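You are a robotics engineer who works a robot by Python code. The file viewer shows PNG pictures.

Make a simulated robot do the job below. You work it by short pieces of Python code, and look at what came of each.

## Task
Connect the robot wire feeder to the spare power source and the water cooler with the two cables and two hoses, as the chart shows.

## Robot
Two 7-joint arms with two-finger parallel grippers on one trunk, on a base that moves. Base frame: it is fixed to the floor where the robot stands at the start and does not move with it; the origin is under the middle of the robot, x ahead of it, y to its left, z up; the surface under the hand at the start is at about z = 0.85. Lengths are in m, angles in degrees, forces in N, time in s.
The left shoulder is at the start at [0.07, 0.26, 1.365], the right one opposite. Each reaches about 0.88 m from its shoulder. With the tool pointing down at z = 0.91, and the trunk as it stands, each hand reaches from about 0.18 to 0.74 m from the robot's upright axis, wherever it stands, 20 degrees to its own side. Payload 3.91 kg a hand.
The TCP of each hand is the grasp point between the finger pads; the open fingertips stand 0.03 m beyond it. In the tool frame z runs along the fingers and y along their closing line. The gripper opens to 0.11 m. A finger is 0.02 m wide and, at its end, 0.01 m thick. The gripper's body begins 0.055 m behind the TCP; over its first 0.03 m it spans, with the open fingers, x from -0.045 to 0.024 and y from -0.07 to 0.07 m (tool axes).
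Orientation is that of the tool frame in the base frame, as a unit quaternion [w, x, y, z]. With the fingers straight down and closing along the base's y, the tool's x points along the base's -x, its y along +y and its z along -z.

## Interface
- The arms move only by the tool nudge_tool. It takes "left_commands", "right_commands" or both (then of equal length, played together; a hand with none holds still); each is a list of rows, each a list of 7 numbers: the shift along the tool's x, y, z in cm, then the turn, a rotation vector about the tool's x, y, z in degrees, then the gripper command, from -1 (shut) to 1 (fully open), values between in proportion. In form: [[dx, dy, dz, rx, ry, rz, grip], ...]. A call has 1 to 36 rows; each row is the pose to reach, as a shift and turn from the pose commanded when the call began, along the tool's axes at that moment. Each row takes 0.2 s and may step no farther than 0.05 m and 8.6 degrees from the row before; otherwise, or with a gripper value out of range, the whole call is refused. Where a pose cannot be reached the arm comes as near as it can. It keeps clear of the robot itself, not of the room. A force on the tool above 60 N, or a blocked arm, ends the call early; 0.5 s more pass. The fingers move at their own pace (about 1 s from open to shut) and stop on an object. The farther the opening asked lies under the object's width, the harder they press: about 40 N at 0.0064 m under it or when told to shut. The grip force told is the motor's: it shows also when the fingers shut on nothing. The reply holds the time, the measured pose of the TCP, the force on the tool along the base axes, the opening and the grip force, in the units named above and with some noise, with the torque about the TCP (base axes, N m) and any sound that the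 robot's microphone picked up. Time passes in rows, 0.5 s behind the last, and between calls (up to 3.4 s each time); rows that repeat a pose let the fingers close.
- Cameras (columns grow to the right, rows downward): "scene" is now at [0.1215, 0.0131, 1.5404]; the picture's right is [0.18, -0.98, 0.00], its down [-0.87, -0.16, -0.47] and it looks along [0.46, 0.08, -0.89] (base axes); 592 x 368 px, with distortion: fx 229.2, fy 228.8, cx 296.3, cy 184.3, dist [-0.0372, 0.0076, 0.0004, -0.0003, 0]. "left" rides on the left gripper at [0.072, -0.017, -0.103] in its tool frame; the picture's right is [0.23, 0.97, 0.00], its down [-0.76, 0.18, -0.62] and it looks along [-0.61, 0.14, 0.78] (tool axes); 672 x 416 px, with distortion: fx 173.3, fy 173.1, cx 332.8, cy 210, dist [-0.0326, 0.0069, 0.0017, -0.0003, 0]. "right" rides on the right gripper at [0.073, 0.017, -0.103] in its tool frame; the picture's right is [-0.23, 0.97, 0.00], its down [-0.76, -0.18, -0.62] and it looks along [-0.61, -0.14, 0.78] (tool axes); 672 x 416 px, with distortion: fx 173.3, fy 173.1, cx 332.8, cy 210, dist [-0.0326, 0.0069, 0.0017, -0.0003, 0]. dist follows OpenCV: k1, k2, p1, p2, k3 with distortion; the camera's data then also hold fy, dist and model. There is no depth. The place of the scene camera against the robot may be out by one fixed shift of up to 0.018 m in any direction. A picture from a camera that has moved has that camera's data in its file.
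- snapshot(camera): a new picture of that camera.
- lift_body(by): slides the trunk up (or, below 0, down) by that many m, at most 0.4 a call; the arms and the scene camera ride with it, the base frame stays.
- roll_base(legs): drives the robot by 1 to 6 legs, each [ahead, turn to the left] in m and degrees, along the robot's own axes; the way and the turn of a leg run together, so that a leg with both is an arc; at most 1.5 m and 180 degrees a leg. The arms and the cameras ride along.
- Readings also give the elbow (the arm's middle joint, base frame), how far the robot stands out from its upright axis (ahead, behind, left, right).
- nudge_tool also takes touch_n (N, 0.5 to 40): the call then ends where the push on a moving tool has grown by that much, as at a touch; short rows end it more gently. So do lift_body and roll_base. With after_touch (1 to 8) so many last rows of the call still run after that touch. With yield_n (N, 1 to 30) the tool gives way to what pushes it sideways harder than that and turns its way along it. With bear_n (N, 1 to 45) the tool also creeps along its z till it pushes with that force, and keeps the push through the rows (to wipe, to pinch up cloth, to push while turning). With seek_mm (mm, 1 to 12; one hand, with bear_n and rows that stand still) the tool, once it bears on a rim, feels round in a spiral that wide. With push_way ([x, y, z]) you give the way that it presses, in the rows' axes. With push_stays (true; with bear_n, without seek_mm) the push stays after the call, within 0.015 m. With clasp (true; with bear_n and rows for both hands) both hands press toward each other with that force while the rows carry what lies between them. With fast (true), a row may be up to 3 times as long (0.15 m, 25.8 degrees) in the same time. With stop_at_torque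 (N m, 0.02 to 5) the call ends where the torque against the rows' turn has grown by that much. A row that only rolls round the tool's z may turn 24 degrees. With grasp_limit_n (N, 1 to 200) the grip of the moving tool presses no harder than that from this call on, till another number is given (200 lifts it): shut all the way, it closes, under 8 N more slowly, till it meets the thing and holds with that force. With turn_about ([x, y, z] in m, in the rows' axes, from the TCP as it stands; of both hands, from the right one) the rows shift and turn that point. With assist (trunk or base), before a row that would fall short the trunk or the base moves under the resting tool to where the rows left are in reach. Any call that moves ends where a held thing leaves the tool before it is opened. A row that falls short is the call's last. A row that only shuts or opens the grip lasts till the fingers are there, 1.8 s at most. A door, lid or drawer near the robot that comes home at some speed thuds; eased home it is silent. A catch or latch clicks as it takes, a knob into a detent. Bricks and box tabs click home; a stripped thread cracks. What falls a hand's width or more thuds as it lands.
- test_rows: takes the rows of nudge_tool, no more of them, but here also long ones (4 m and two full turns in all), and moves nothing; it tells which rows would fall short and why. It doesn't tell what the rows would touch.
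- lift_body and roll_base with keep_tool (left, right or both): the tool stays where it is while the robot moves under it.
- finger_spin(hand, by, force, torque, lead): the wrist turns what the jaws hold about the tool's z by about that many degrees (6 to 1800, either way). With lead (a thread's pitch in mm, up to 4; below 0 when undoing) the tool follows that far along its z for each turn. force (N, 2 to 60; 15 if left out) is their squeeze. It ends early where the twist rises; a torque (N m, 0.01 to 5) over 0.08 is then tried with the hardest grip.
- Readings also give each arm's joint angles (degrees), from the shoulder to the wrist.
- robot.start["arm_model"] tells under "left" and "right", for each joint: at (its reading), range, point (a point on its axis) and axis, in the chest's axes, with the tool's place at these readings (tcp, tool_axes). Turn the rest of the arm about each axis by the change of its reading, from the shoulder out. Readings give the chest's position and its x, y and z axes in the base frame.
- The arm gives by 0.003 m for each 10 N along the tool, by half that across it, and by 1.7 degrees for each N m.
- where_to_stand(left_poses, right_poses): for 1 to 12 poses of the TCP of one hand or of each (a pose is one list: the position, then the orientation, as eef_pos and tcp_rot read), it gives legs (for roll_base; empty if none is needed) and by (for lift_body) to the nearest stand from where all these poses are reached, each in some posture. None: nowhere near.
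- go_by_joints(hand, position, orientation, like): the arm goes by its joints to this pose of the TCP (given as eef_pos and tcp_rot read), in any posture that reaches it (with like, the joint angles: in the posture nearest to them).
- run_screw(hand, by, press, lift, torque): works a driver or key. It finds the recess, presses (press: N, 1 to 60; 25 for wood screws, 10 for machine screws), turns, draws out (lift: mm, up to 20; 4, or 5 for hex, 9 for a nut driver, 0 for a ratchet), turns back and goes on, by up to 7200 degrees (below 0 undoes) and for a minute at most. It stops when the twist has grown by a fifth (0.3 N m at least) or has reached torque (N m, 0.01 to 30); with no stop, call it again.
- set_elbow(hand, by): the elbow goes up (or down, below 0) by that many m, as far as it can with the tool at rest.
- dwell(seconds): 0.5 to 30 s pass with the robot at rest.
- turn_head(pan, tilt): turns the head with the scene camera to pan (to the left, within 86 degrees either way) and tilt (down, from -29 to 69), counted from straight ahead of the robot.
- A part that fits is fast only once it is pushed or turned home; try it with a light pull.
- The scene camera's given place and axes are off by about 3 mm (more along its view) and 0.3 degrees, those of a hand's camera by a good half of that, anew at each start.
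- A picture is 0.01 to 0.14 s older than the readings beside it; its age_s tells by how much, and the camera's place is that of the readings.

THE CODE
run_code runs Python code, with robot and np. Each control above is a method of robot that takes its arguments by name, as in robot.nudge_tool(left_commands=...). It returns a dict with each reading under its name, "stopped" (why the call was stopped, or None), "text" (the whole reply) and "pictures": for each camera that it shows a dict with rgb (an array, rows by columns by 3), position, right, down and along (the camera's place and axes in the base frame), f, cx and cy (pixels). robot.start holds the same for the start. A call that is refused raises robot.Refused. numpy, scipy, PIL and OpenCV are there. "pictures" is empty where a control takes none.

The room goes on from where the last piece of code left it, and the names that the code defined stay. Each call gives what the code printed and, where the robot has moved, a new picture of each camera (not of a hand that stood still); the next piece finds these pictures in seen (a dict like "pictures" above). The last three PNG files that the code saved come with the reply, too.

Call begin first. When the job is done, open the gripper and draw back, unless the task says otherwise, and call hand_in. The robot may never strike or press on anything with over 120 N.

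Request:
begin()

```text
The code runs in /workdir/runs/start0.
time_s: 0.0
left_eef_pos: [0.5461, 0.3214, 1.2919]
left_tcp_rot: [0.0, 0.0, 1.0, 0.0]
left_wrist_force: [-0.7, -0.5, 0.7]
left_ft_torque: [0.01, -0.01, 0.03]
left_opening: 0.11
left_gripper_force: 0.0
left_joint angles: [127.9, 34.1, -119.1, 91.3, -83.6, 30.4, 140.9]
left_elbow: [0.3389, 0.4501, 1.5528]
right_eef_pos: [0.3793, -0.0747, 1.2286]
right_tcp_rot: [0.0, 0.0, 1.0, 0.0]
right_wrist_force: [0.0, 0.2, -0.6]
right_ft_torque: [0.01, 0.02, -0.03]
right_opening: 0.11
right_gripper_force: 0.1
right_joint angles: [111.2, 12.5, -86.5, 126.5, -83.6, 21.3, -154.1]
right_elbow: [0.4193, -0.3133, 1.5048]
trunk travel left (down, up): [-0.875, 0.065]
robot x, y, heading: [-0.0032, 0.0013, -0.1]
stands out: [0.6, 0.284, 0.532, 0.38]
chest position: [0.0008, 0.0004, 1.3652]
chest axes: [[1.0, 0.0, -0.0002], [0.0, 1.0, -0.0001], [0.0002, 0.0001, 1.0]]
head pan, tilt: [10.4, 62.3]
at 0 s; pictures: scene, right, left
```

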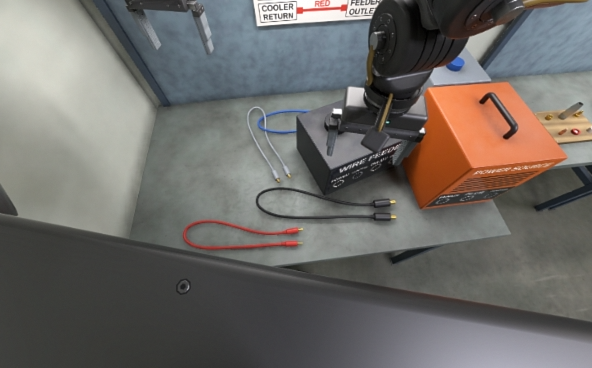

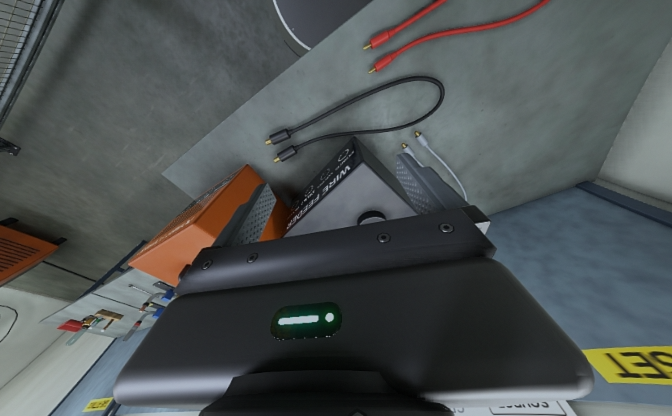

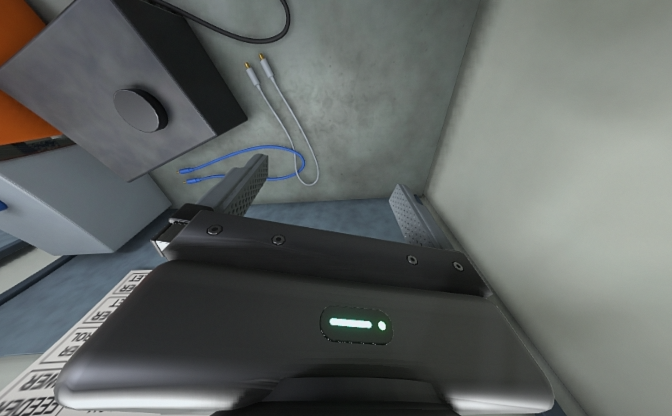

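```python
from PIL import Image
import cv2, json
print(robot.start.keys())
for k,v in robot.start.items():
    if k not in ('pictures','text'): print(k, v)
for k,p in robot.start['pictures'].items():
    print(k,{a:b for a,b in p.items() if a!='rgb'})
def save(p,name,s=2,crop=None):
    im=p['rgb'] if isinstance(p,dict) else p
    if crop: im=im[crop[1]:crop[3],crop[0]:crop[2]]
    im=cv2.resize(im,None,fx=s,fy=s,interpolation=cv2.INTER_CUBIC)
    Image.fromarray(im).save(name)
save(robot.start['pictures']['scene'],'a.png',3)
```

```text
dict_keys(['stopped', 'text', 'time_s', 'left_eef_pos', 'left_tcp_rot', 'left_wrist_force', 'left_ft_torque', 'left_opening', 'left_gripper_force', 'left_joint angles', 'left_elbow', 'right_eef_pos', 'right_tcp_rot', 'right_wrist_force', 'right_ft_torque', 'right_opening', 'right_gripper_force', 'right_joint angles', 'right_elbow', 'trunk travel left (down, up)', 'robot x, y, heading', 'stands out', 'chest position', 'chest axes', 'head pan, tilt', 'pictures', 'arm_model'])
stopped None
time_s 0.0
left_eef_pos [0.5461, 0.3214, 1.2919]
left_tcp_rot [0.0, 0.0, 1.0, 0.0]
left_wrist_force [-0.7, -0.5, 0.7]
left_ft_torque [0.01, -0.01, 0.03]
left_opening 0.11
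left_gripper_force 0.0
left_joint angles [127.9, 34.1, -119.1, 91.3, -83.6, 30.4, 140.9]
left_elbow [0.3389, 0.4501, 1.5528]
right_eef_pos [0.3793, -0.0747, 1.2286]
right_tcp_rot [0.0, 0.0, 1.0, 0.0]
right_wrist_force [0.0, 0.2, -0.6]
right_ft_torque [0.01, 0.02, -0.03]
right_opening 0.11
right_gripper_force 0.1
right_joint angles [111.2, 12.5, -86.5, 126.5, -83.6, 21.3, -154.1]
right_elbow [0.4193, -0.3133, 1.5048]
trunk travel left (down, up) [-0.875, 0.065]
robot x, y, heading [-0.0032, 0.0013, -0.1]
stands out [0.6, 0.284, 0.532, 0.38]
chest position [0.0008, 0.0004, 1.3652]
chest axes [[1.0, 0.0, -0.0002], [0.0, 1.0, -0.0001], [0.0002, 0.0001, 1.0]]
head pan, tilt [10.4, 62.3]
arm_model {'left': {'at': [127.86, 34.08, -119.14, 91.26, -83.65, 30.42, 140.86], 'range': [[-66.0, 170.0], [-23.0, 147.0], [-147.0, 147.0], [2.0, 144.0], [-84.0, 84.0], [-115.0, 115.0], [-172.0, 172.0]], 'point': [[0.0698, 0.1876, 0.0001], [0.0698, 0.26, 0.0001], [0.144, 0.3236, 0.0578], [0.3384, 0.4496, 0.1899], [0.5148, 0.2958, 0.1835], [0.5453, 0.3206, 0.1167], [0.5453, 0.3206, 0.0617]], 'axis': [[0.0, -1.0, -0.0001], [-0.6139, -0.0001, 0.7894], [-0.6538, -0.5603, -0.5085], [0.3208, 0.4034, -0.857], [-0.6687, -0.5443, -0.5065], [-0.6312, 0.7757, -0.0002], [-0.0003, 0.0, 1.0]], 'slides': [False, False, False, False, False, False, False], 'tcp': [0.5453, 0.3206, -0.0733], 'tool_axes': [[-1.0, 0.0, -0.0003], [0.0, 1.0, 0.0], [0.0003, 0.0, -1.0]]}, 'right': {'at': [111.21, 12.48, -86.54, 126.53, -83.65, 21.32, -154.13], 'range': [[-66.0, 170.0], [-23.0, 147.0], [-147.0, 147.0], [2.0, 144.0], [-84.0, 84.0], [-115.0, 115.0], [-172.0, 172.0]], 'point': [[0.0698, -0.1879, 0.0001], [0.0698, -0.2603, 0.0001], [0.1731, -0.2848, 0.0402], [0.4197, -0.3118, 0.1379], [0.3534, -0.0876, 0.1255], [0.3788, -0.0753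, 0.0532], [0.3788, -0.0752, -0.0018]], 'axis': [[0.0, -1.0, -0.0001], [0.3619, 0.0001, -0.9322], [0.9102, -0.2161, 0.3533], [-0.3734, -0.059, 0.9258], [0.8381, 0.4064, 0.3639], [-0.4366, 0.8997, 0.0007], [0.0, 0.0008, -1.0]], 'slides': [False, False, False, False, False, False, False], 'tcp': [0.3788, -0.0751, -0.1368], 'tool_axes': [[-1.0, -0.0003, 0.0], [-0.0003, 1.0, 0.0008], [0.0, 0.0008, -1.0]]}}
scene {'position': array([0.1215, 0.0131, 1.5404]), 'right': array([ 1.797e-01, -9.837e-01,  1.000e-04]), 'down': array([-0.8707, -0.1591, -0.4653]), 'along': array([ 0.4578,  0.0835, -0.8851]), 'f': 229.2, 'cx': 296.3, 'cy': 184.3, 'fy': 228.8, 'dist': array([-0.0372,  0.0076,  0.0004, -0.0003,  0.    ]), 'model': 'radial', 'age_s': 0.039}
right {'position': array([ 0.3074, -0.0595,  1.3318]), 'right': array([2.268e-01, 9.739e-01, 2.000e-04]), 'down': array([ 0.7629, -0.1778,  0.6216]), 'along': array([ 0.6055, -0.1409, -0.7834]), 'f': 173.3, 'cx': 332.8, 'cy': 210.0, 'fy': 173.1, 'dist': array([-0.0326,  0.0069,  0.0017, -0.0003,  0.    ]), 'model': 'radial', 'age_s': 0.036}
left {'position': array([0.473 , 0.3035, 1.3955]), 'right': array([-2.269e-01,  9.740e-01,  4.000e-04]), 'down': array([0.7619, 0.1772, 0.6229]), 'along': array([ 0.6066,  0.1416, -0.7823]), 'f': 173.3, 'cx': 332.8, 'cy': 210.0, 'fy': 173.1, 'dist': array([-0.0326,  0.0069,  0.0017, -0.0003,  0.    ]), 'model': 'radial', 'age_s': 0.047}
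at 0 s; pictures: a.png
```

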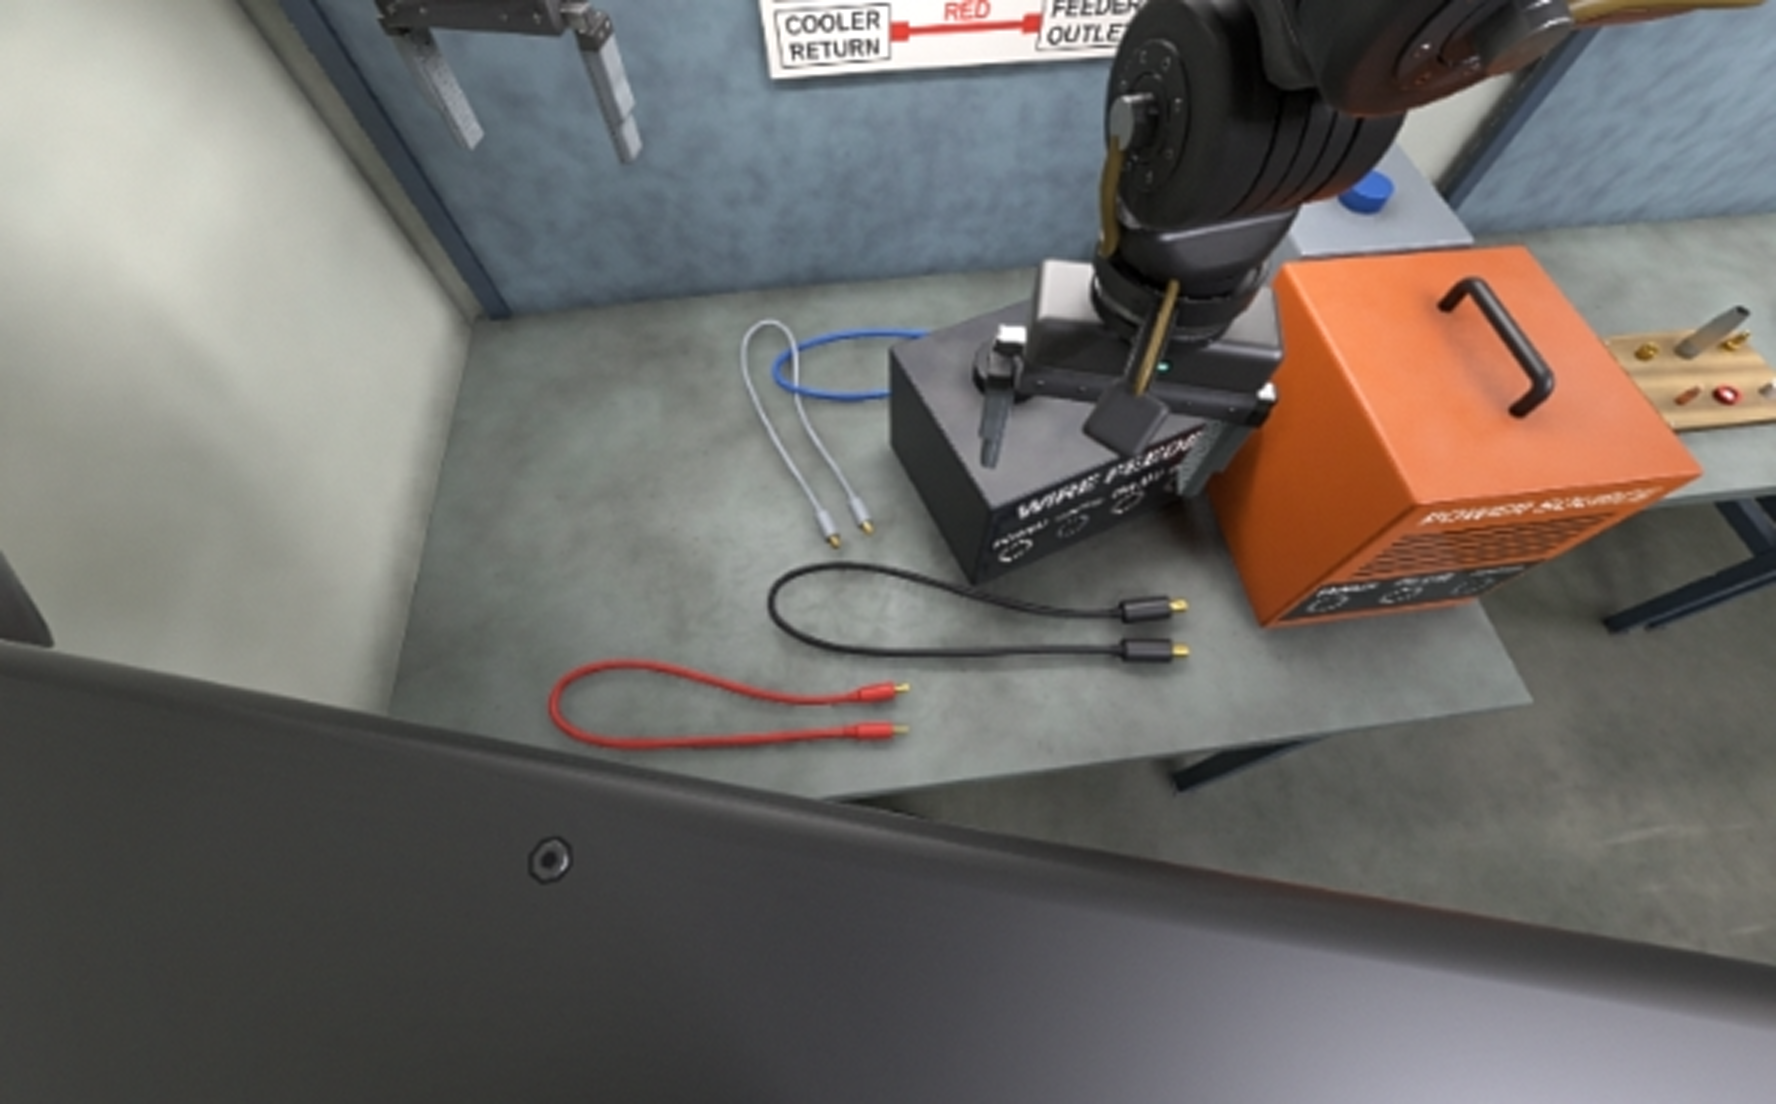

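```python
r=robot.turn_head(pan=5,tilt=20)
print(r['text'])
p=robot.snapshot(camera='scene')
print(p.keys())
save(p['pictures']['scene'],'a.png',3)
```

```text
time_s: 1.5
left_eef_pos: [0.5462, 0.3214, 1.2918]
left_tcp_rot: [0.0, 0.0, 1.0, 0.0]
left_wrist_force: [0.2, 0.1, -0.9]
left_ft_torque: [0.03, 0.0, -0.02]
left_opening: 0.11
left_gripper_force: 0.0
left_joint angles: [127.9, 34.1, -119.1, 91.3, -83.6, 30.4, 140.9]
left_elbow: [0.3389, 0.4501, 1.5528]
right_eef_pos: [0.3794, -0.0746, 1.2286]
right_tcp_rot: [0.0, 0.0, 1.0, 0.0]
right_wrist_force: [-0.4, -0.1, -0.4]
right_ft_torque: [0.0, -0.01, 0.02]
right_opening: 0.11
right_gripper_force: 0.1
right_joint angles: [111.2, 12.5, -86.5, 126.5, -83.6, 21.3, -154.1]
right_elbow: [0.4193, -0.3133, 1.5048]
trunk travel left (down, up): [-0.875, 0.065]
robot x, y, heading: [-0.0032, 0.0013, -0.1]
stands out: [0.6, 0.284, 0.532, 0.38]
chest position: [0.0009, 0.0004, 1.3652]
chest axes: [[1.0, 0.0, -0.0002], [0.0, 1.0, -0.0001], [0.0002, 0.0001, 1.0]]
head pan, tilt: [5.0, 20.0]
dict_keys(['stopped', 'text', 'taken', 'pictures'])
at 1 s; pictures: scene, a.png
```

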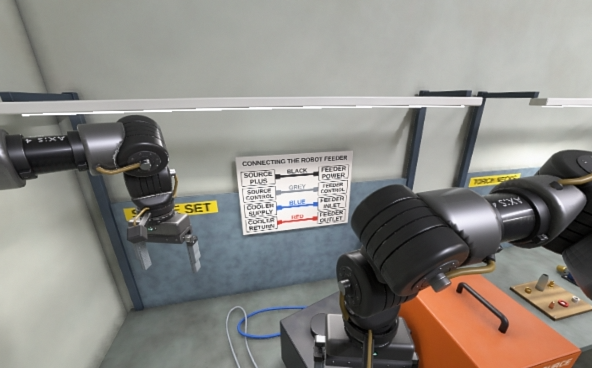

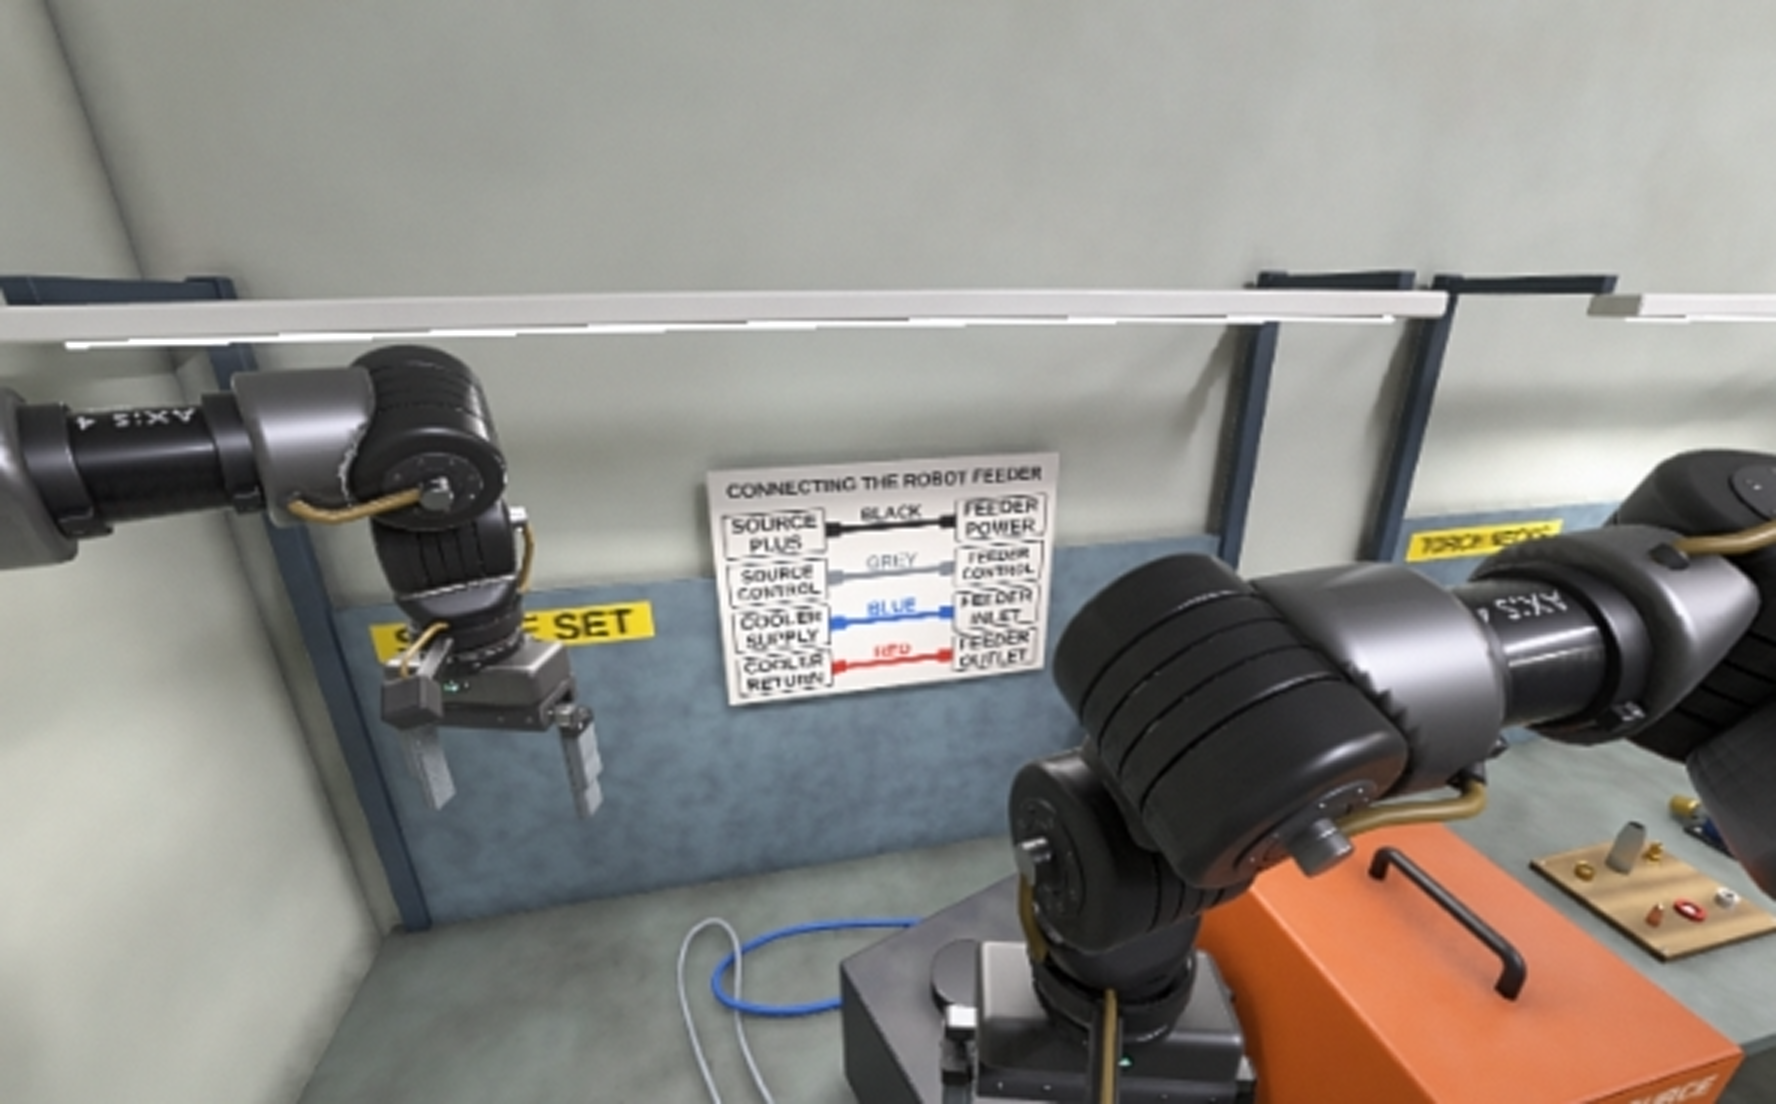

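```python
from scipy.spatial.transform import Rotation as Ro
np.set_printoptions(precision=4,suppress=True,linewidth=150)
def Kof(p): return np.array([[p['f'],0,p['cx']],[0,p.get('fy',p['f']),p['cy']],[0,0,1.]])
def Rc(p):
    R=np.array([p['right'],p['down'],p['along']],float).T
    U,_,Vt=np.linalg.svd(R); return U@Vt
def ray(p,u,v):
    x=cv2.undistortPointsIter(np.array([[[u,v]]],float),Kof(p),np.array(p['dist'],float),None,None,(3,100,1e-9))[0,0]
    d=Rc(p)@np.array([x[0],x[1],1]); return np.array(p['position'],float),d/np.linalg.norm(d)
def hit(p,u,v,z=0.85):
    o,d=ray(p,u,v); return o+d*(z-o[2])/d[2]
def hitpl(p,u,v,P0,n):
    o,d=ray(p,u,v); return o+d*((np.array(P0)-o)@n)/(d@n)
def proj(p,P):
    P=np.atleast_2d(np.array(P,float)); Q=(P-np.array(p['position']))@Rc(p)
    x=Q[:,0]/Q[:,2]; y=Q[:,1]/Q[:,2]; k1,k2,p1,p2,k3=p['dist']
    r2=x*x+y*y; f=1+k1*r2+k2*r2*r2+k3*r2**3
    xd=x*f+2*p1*x*y+p2*(r2+2*x*x); yd=y*f+p1*(r2+2*y*y)+2*p2*x*y
    o=np.c_[p['f']*xd+p['cx'],p.get('fy',p['f'])*yd+p['cy']]
    o[(Q[:,2]<=0.005)|(r2>9)]=-1e4
    return o
def tri(obs):
    A=np.zeros((3,3));b=np.zeros(3);rs=[]
    for p,u,v in obs:
        o,d=ray(p,u,v);M=np.eye(3)-np.outer(d,d);A+=M;b+=M@o;rs.append((o,M))
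    X=np.linalg.solve(A,b); return X,[round(float(np.linalg.norm(M@(X-o))),4) for o,M in rs]
def ortho(p,O,ex,ey,w,h,res):
    # image centre at O, columns along ex, rows along ey
    W=int(w/res);H=int(h/res)
    a,b=np.meshgrid((np.arange(W)-W/2)*res,(np.arange(H)-H/2)*res)
    P=np.array(O)+a.reshape(-1,1)*np.array(ex)+b.reshape(-1,1)*np.array(ey)
    uv=proj(p,P).astype(np.float32).reshape(H,W,2)
    return cv2.remap(p['rgb'],uv[...,0],uv[...,1],cv2.INTER_CUBIC)
def snap(c): return robot.snapshot(camera=c)['pictures'][c]
S0=robot.start['pictures']['scene']
for n,(u,v) in dict(tabcorner=(1531/3,702/3),tabfront=(830/3,799/3),backleft=(480/3,318/3),backmid=(1030/3,268/3),feedFL=(974/3,582/3),srcFL=(1266/3,627/3),srcFR=(1478/3,600/3),
   blk1=(1150/3,608/3),blk2=(1150/3,650/3),red1=(878/3,692/3),red2=(878/3,730/3),g1=(825/3,525/3),g2=(860/3,510/3)).items():
    print(n,hit(S0,u,v))
ims=[]
for pan,tilt in [(-50,35),(55,35)]:
    robot.turn_head(pan=pan,tilt=tilt); ims.append(snap('scene'))
save(ims[0],'a.png',2);save(ims[1],'b.png',2)
```

```text
tabcorner [ 0.426  -0.6144  0.85  ]
tabfront [0.2059 0.0858 0.85  ]
backleft [0.7441 0.7132 0.85  ]
backmid [ 0.981  -0.0404  0.85  ]
feedFL [ 0.4596 -0.0213  0.85  ]
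srcFL [ 0.4627 -0.3407  0.85  ]
srcFR [ 0.5388 -0.5829  0.85  ]
blk1 [ 0.4629 -0.2152  0.85  ]
blk2 [ 0.4137 -0.2155  0.85  ]
red1 [0.3176 0.0602 0.85  ]
red2 [0.2793 0.0529 0.85  ]
g1 [0.5013 0.1577 0.85  ]
g2 [0.5285 0.1218 0.85  ]
at 5 s; pictures: scene, a.png, b.png
```

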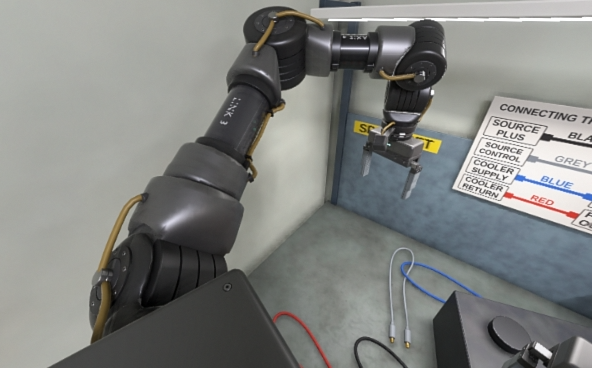

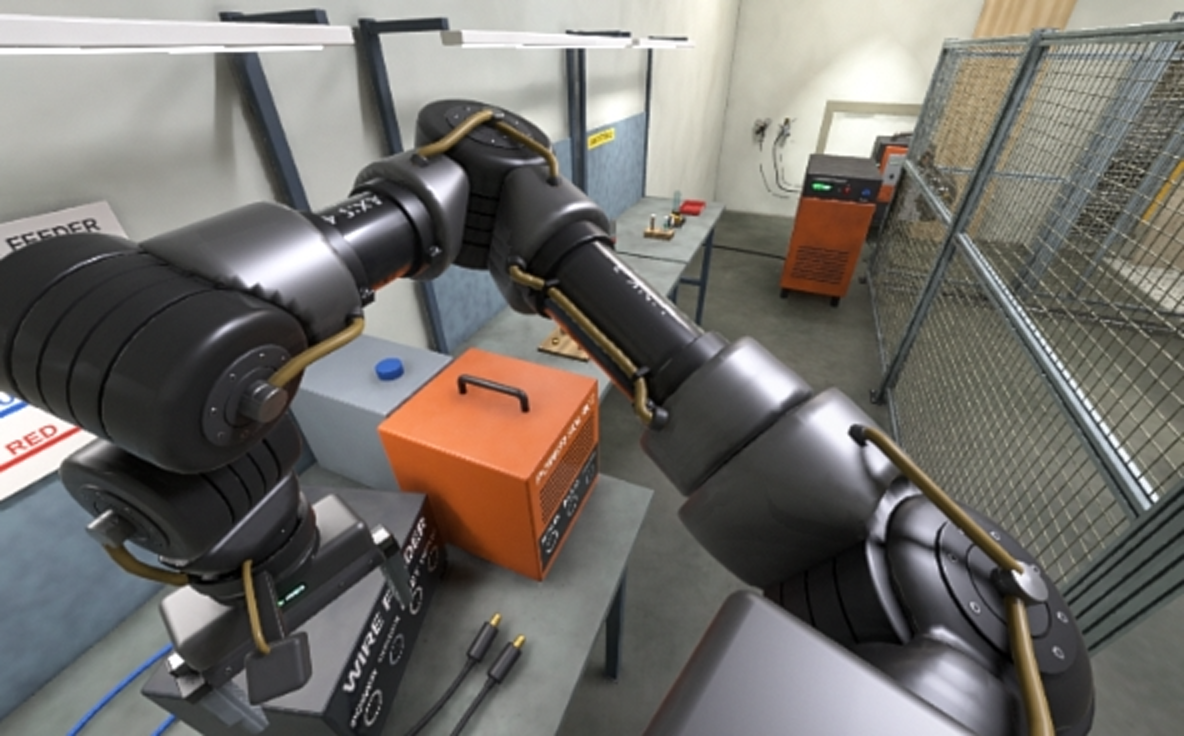

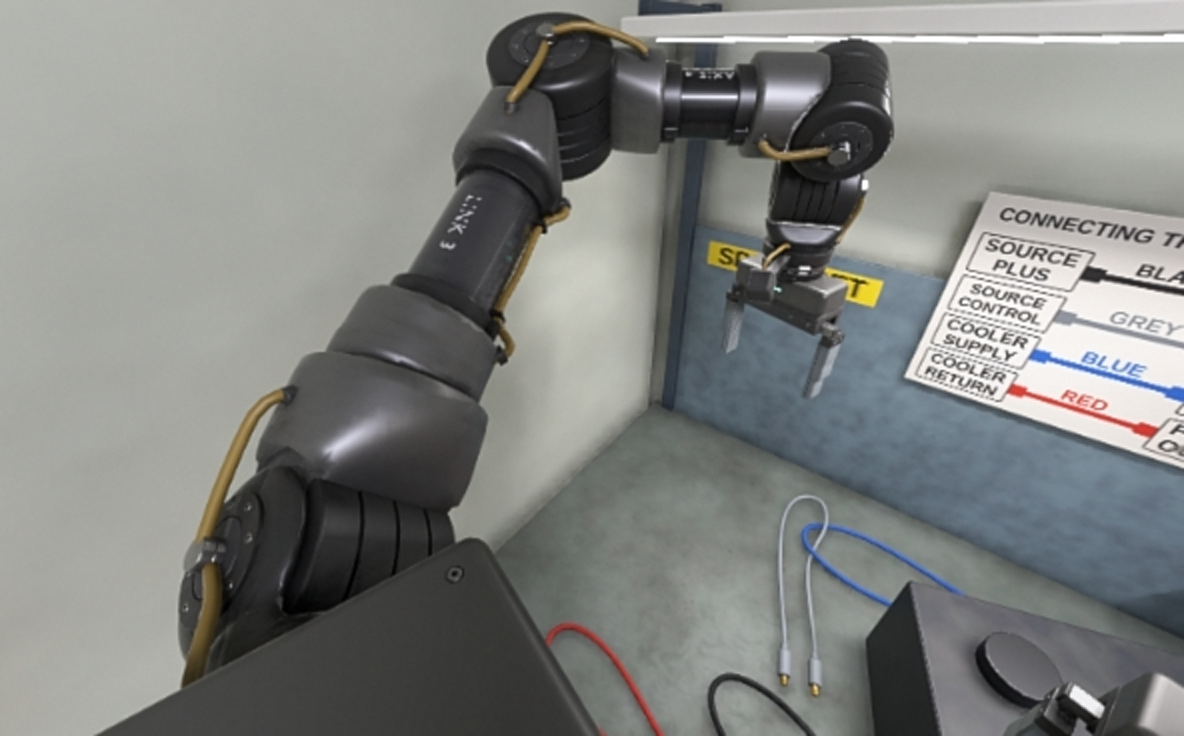

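```python
robot.turn_head(pan=-20,tilt=50)
L0=snap('left');R0=snap('right');S1=snap('scene')
save(L0,'a.png',4,(0,0,340,300));save(R0,'b.png',4,(100,0,500,300));save(S1,'c.png',3)
```

```text
at 7 s; pictures: scene, a.png, b.png, c.png
```

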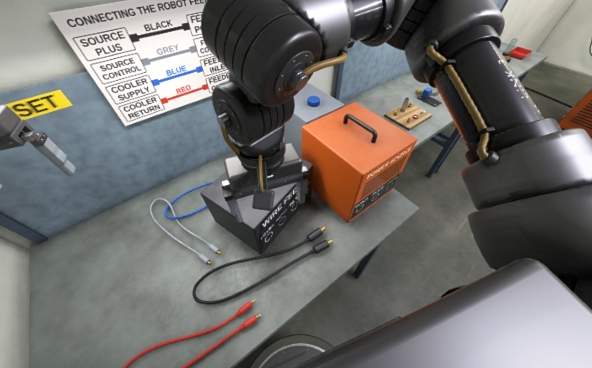

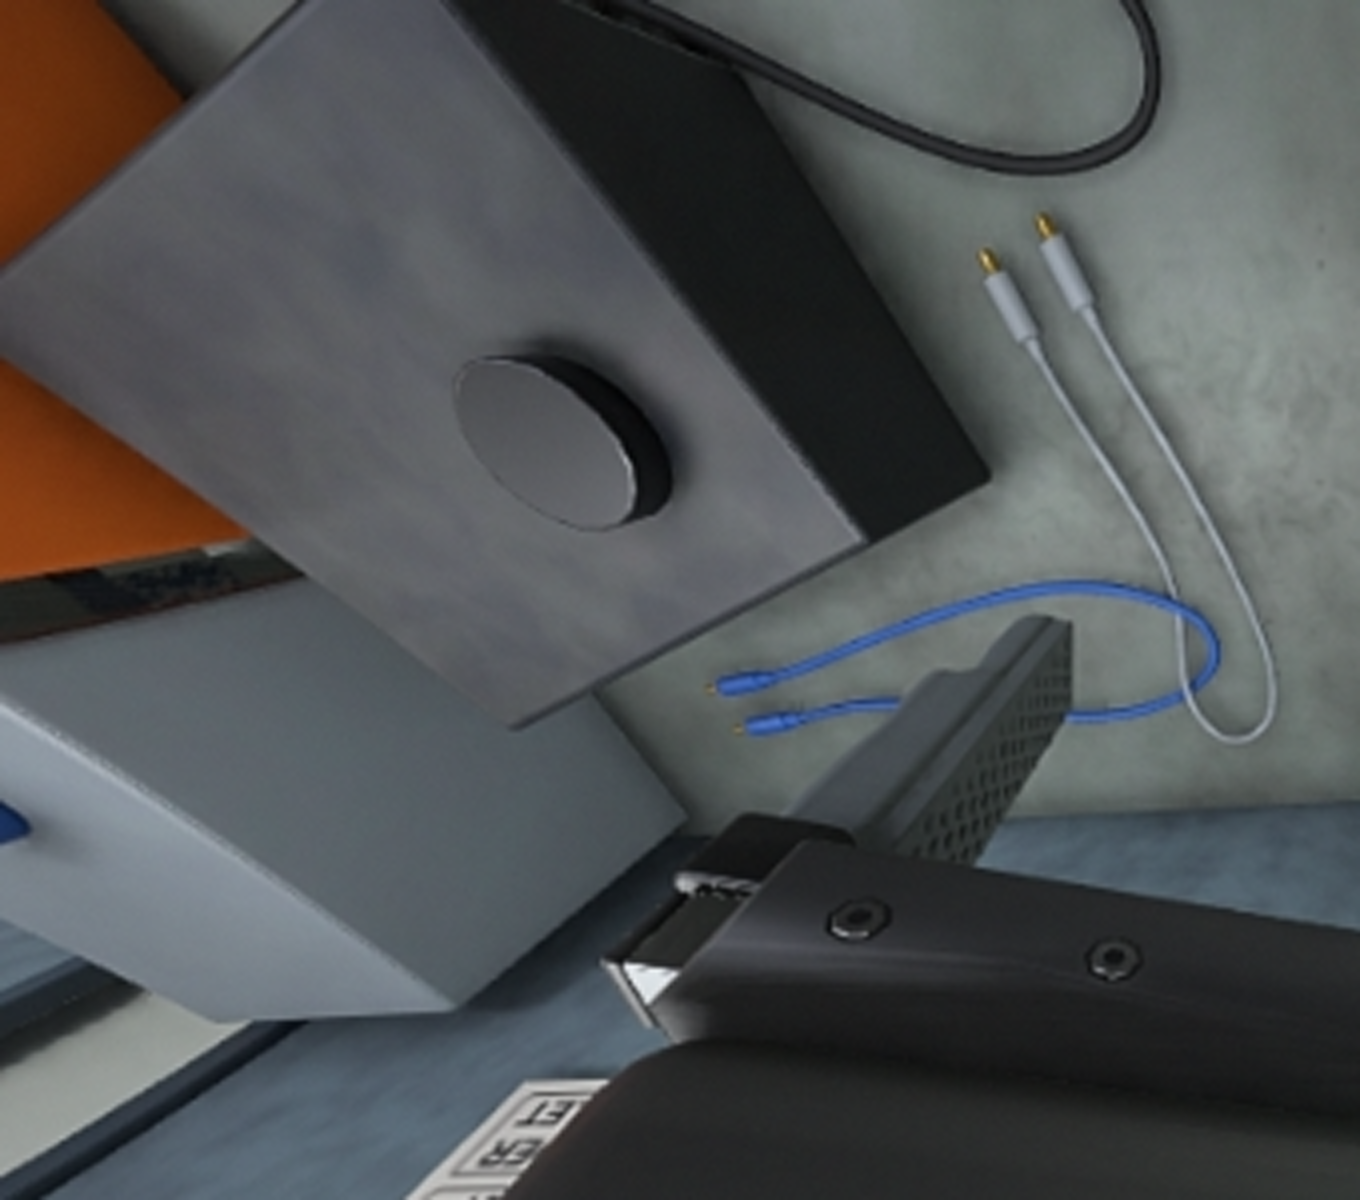

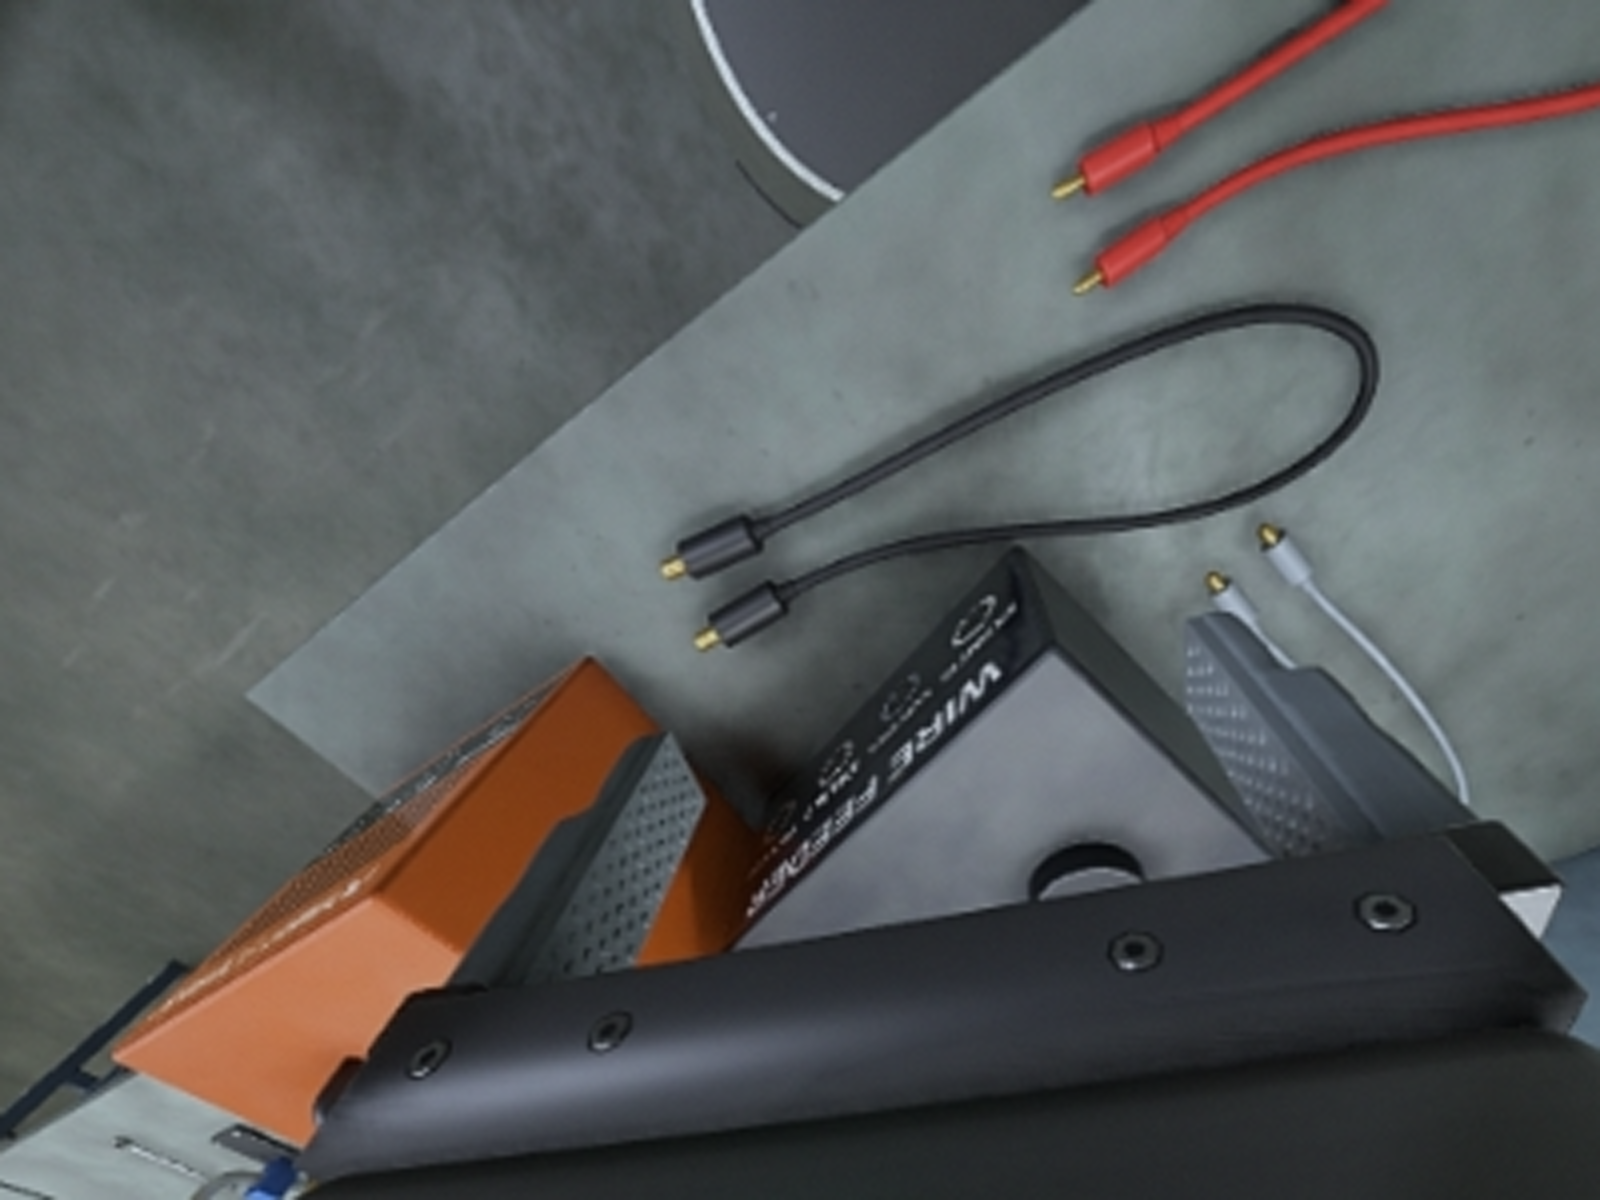

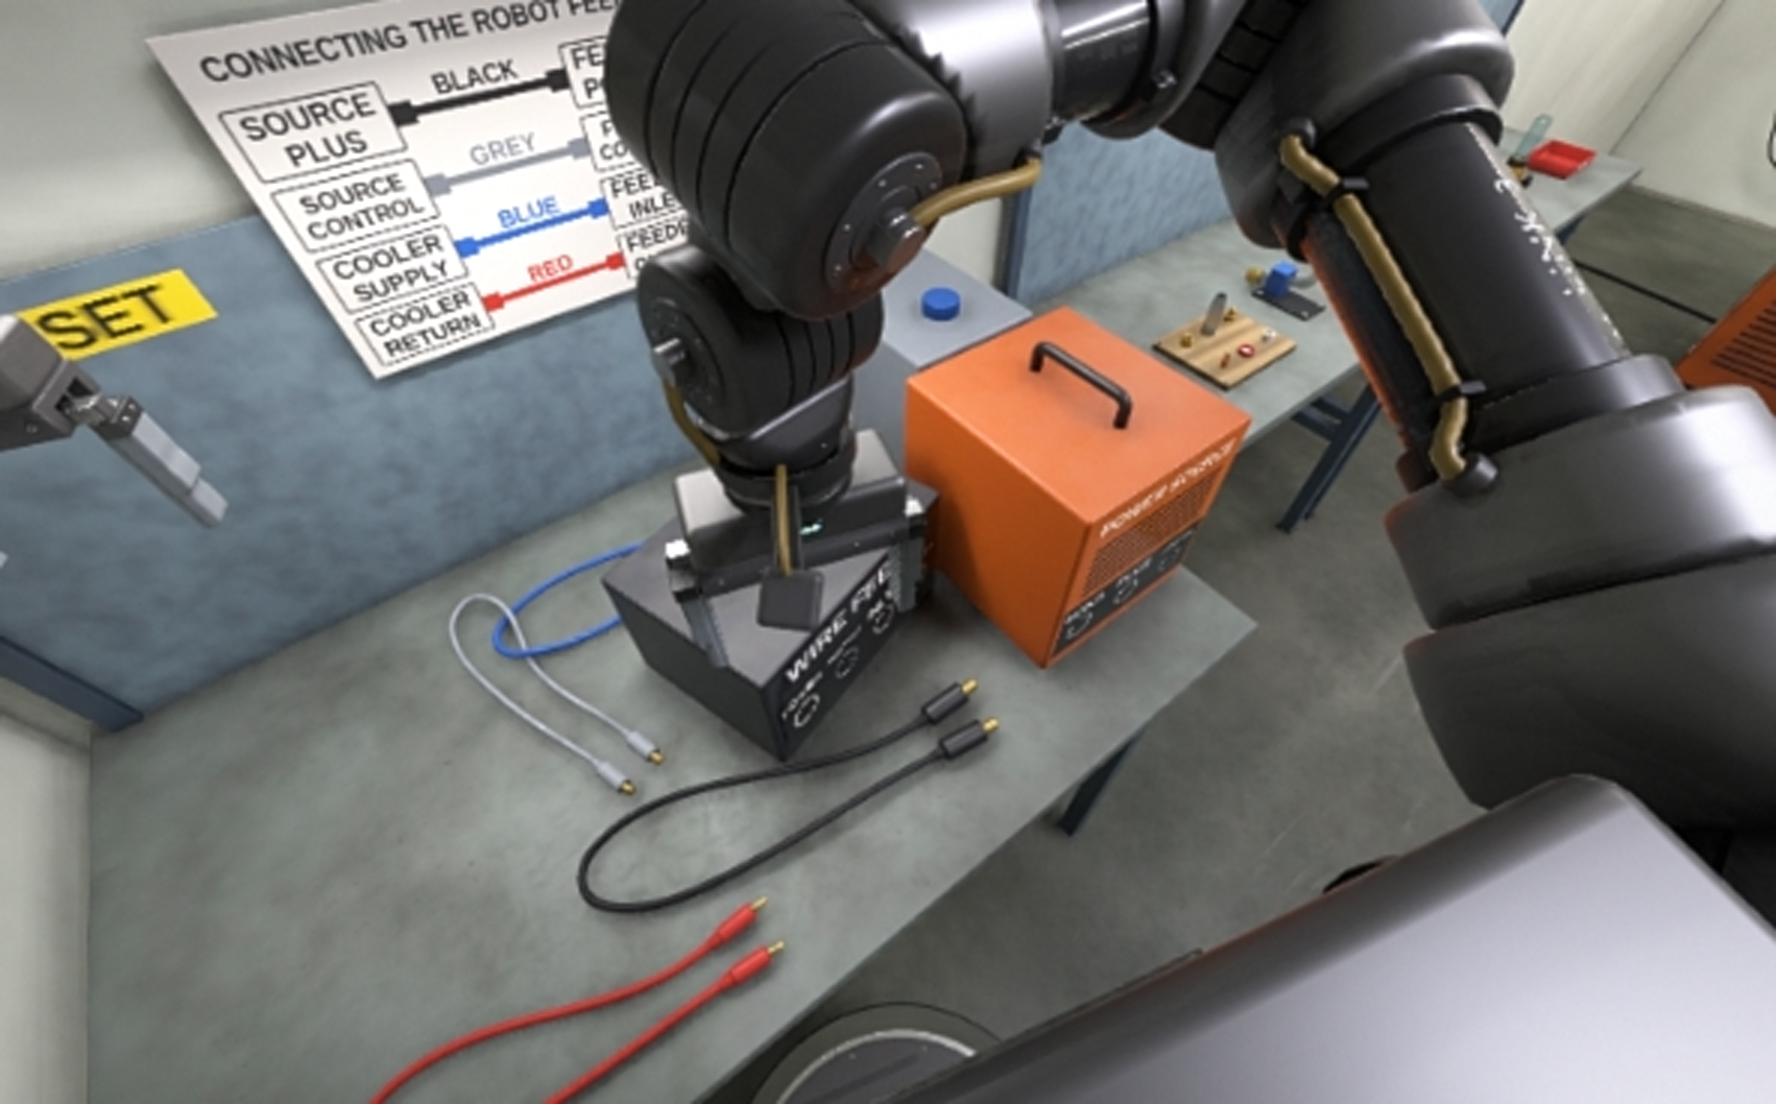

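```python
ST={}
def upd(r):
    for k,v in r.items():
        if k not in('pictures',): ST[k]=v
    return r
upd(robot.start)
def q2R(q): return Ro.from_quat([q[1],q[2],q[3],q[0]]).as_matrix()
def R2q(R):
    x,y,z,w=Ro.from_matrix(R).as_quat(); return [float(w),float(x),float(y),float(z)]
def pose(h): return np.array(ST[h+'_eef_pos'],float),q2R(ST[h+'_tcp_rot'])
GR={'left':1.0,'right':1.0}
def mkrows(h,wps,step=0.03,rot=6.0,grip=None):
    p0,R0=pose(h); g=GR[h] if grip is None else grip
    rows=[];pa,Ra=p0,R0
    for w in wps:
        pb=np.array(w[0],float) if w[0] is not None else pa; Rb=w[1] if w[1] is not None else Ra
        rv=Ro.from_matrix(Ra.T@Rb).as_rotvec()
        n=max(1,int(np.ceil(max(np.linalg.norm(pb-pa)/step,np.degrees(np.linalg.norm(rv))/rot))))
        for i in range(1,n+1):
            t=i/n;p=pa+(pb-pa)*t;R=Ra@Ro.from_rotvec(rv*t).as_matrix()
            rows.append([*map(float,R0.T@(p-p0)*100),*map(float,np.degrees(Ro.from_matrix(R0.T@R).as_rotvec())),float(g)])
        pa,Ra=pb,Rb
    return rows
def brief(r,h=None):
    for hh in ([h] if h else ['left','right']):
        print(hh,'p',r[hh+'_eef_pos'],'F',r[hh+'_wrist_force'],'T',r[hh+'_ft_torque'],'open',r[hh+'_opening'],r[hh+'_gripper_force'],'J',r[hh+'_joint angles'],'elb',r[hh+'_elbow'])
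    known=('left_','right_','time_s','trunk','robot x','stands','chest','head pan')
    ex=[l for l in r['text'].split('\n') if not l.startswith(known)]
    if r['stopped'] or ex: print('  stopped:',r['stopped'],'|',ex)
def test(h,wps,step=0.05,rot=8):
    rows=mkrows(h,wps,step,rot)
    if len(rows)>36: rows=mkrows(h,wps,step*len(rows)/30,rot*len(rows)/30)
    return robot.test_rows(**{h+'_commands':rows})
def go(h,wps,step=0.03,rot=6.0,grip=None,quiet=False,**kw):
    if grip is not None: GR[h]=grip
    rows=mkrows(h,wps,step,rot)
    if len(rows)>36:
        if len(wps)>1:
            for w in wps:
                r=go(h,[w],step,rot,None,quiet,**kw)
                if r['stopped']: break
            return r
        p0,R0=pose(h);pb=np.array(wps[0][0]) if wps[0][0] is not None else p0;Rb=wps[0][1] if wps[0][1] is not None else R0
        mid=((p0+pb)/2,R0@Ro.from_rotvec(Ro.from_matrix(R0.T@Rb).as_rotvec()/2).as_matrix())
        r=go(h,[mid],step,rot,None,True,**kw)
        if r['stopped']: brief(r,h); return r
        return go(h,[(pb,Rb)],step,rot,None,quiet,**kw)
    r=upd(robot.nudge_tool(**{h+'_commands':rows},**kw))
    if not quiet or r['stopped']: brief(r,h)
    return r
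def Rtool(yaw,tilt,flip=False):
    # fingers lean forward by tilt toward heading yaw; camera behind/below (flip False) or ahead/above (flip True)
    R=np.array([[-1,0,0],[0,1,0],[0,0,-1.]])
    if flip: R=R@Ro.from_euler('z',180,degrees=True).as_matrix()
    return Ro.from_euler('z',yaw,degrees=True).as_matrix()@Ro.from_euler('y',-tilt,degrees=True).as_matrix()@R
th=np.radians(17.4);N=np.array([np.cos(th),np.sin(th),0]);Lf=np.array([-np.sin(th),np.cos(th),0]);Z=np.array([0,0,1.])
def T(n,l,z): return N*n+Lf*l+Z*z
def toT(P): return np.array([P@N,P@Lf,P[2]])
# boxes
print('src FL top',*(lambda x:(toT(x[0]),x[1]))(tri([(S0,1413/3,502/3),(R0,100+372/4,895/4)])))
print('src FR top',*(lambda x:(toT(x[0]),x[1]))(tri([(S0,1700/3,474/3),(R0,100+113/4,1055/4)])))
print('src FL bot',*(lambda x:(toT(x[0]),x[1]))(tri([(S0,1266/3,627/3),(R0,100+590/4,657/4)])))
print('feed FL bot',*(lambda x:(toT(x[0]),x[1]))(tri([(S0,974/3,582/3),(R0,100+1017/4,543/4),(L0,733/4,65/4)])))
print('feed FL top',*(lambda x:(toT(x[0]),x[1]))(tri([(S0,991/3,508/3),(R0,100+1055/4,648/4)])))
print('feed BL top',*(lambda x:(toT(x[0]),x[1]))(tri([(S0,890/3,348/3),(L0,868/4,543/4)])))
for nm,(u,v) in dict(srcBL=(1283,264),srcBR=(1527,247),coolFL=(1300,255),coolFR=(1473,243)).items(): print(nm,toT(hit(S0,u/3,v/3,1.13)),toT(hit(S0,u/3,v/3,1.07)))
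print('cooler BL bottom',toT(hit(L0,690/4,820/4)),toT(hit(L0,592/4,685/4)))
print(test('right',[(T(0.45,-0.45,1.3),None)]))
```

```text
src FL top [ 0.3176 -0.4064  1.1524] [0.0, 0.0]
src FR top [ 0.3209 -0.6501  1.1365] [0.0019, 0.0019]
src FL bot [ 0.3201 -0.426   0.9139] [0.0027, 0.0027]
feed FL bot [ 0.417  -0.1586  0.8676] [0.0081, 0.0083, 0.0015]
feed FL top [ 0.4399 -0.164   0.985 ] [0.0057, 0.0057]
feed BL top [ 0.6184 -0.0891  1.0315] [0.0039, 0.0039]
srcBL [ 0.579  -0.4329  1.13  ] [ 0.6461 -0.4927  1.07  ]
srcBR [ 0.5787 -0.6732  1.13  ] [ 0.6458 -0.7681  1.07  ]
coolFL [ 0.5889 -0.4533  1.13  ] [ 0.6574 -0.5161  1.07  ]
coolFR [ 0.5888 -0.6241  1.13  ] [ 0.6574 -0.7119  1.07  ]
cooler BL bottom [ 0.9    -0.5241  0.85  ] [ 0.7521 -0.5154  0.85  ]
{'stopped': None, 'text': 'right hand would fall short: row 3, 4, 5, 6 (row 3: joint 3, 7 at its end (1 is at the shoulder); short by 0.02 m and 0.0 degrees; another posture of the arm reaches the last pose; with assist the robot looks for a place from which the rows are in reach)', 'right hand would fall short': 'row 3, 4, 5, 6 (row 3: joint 3, 7 at its end (1 is at the shoulder); short by 0.02 m and 0.0 degrees; another posture of the arm reaches the last pose; with assist the robot looks for a place from which the rows are in reach)', 'pictures': {}}
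at 7 s; pictures: scene
```

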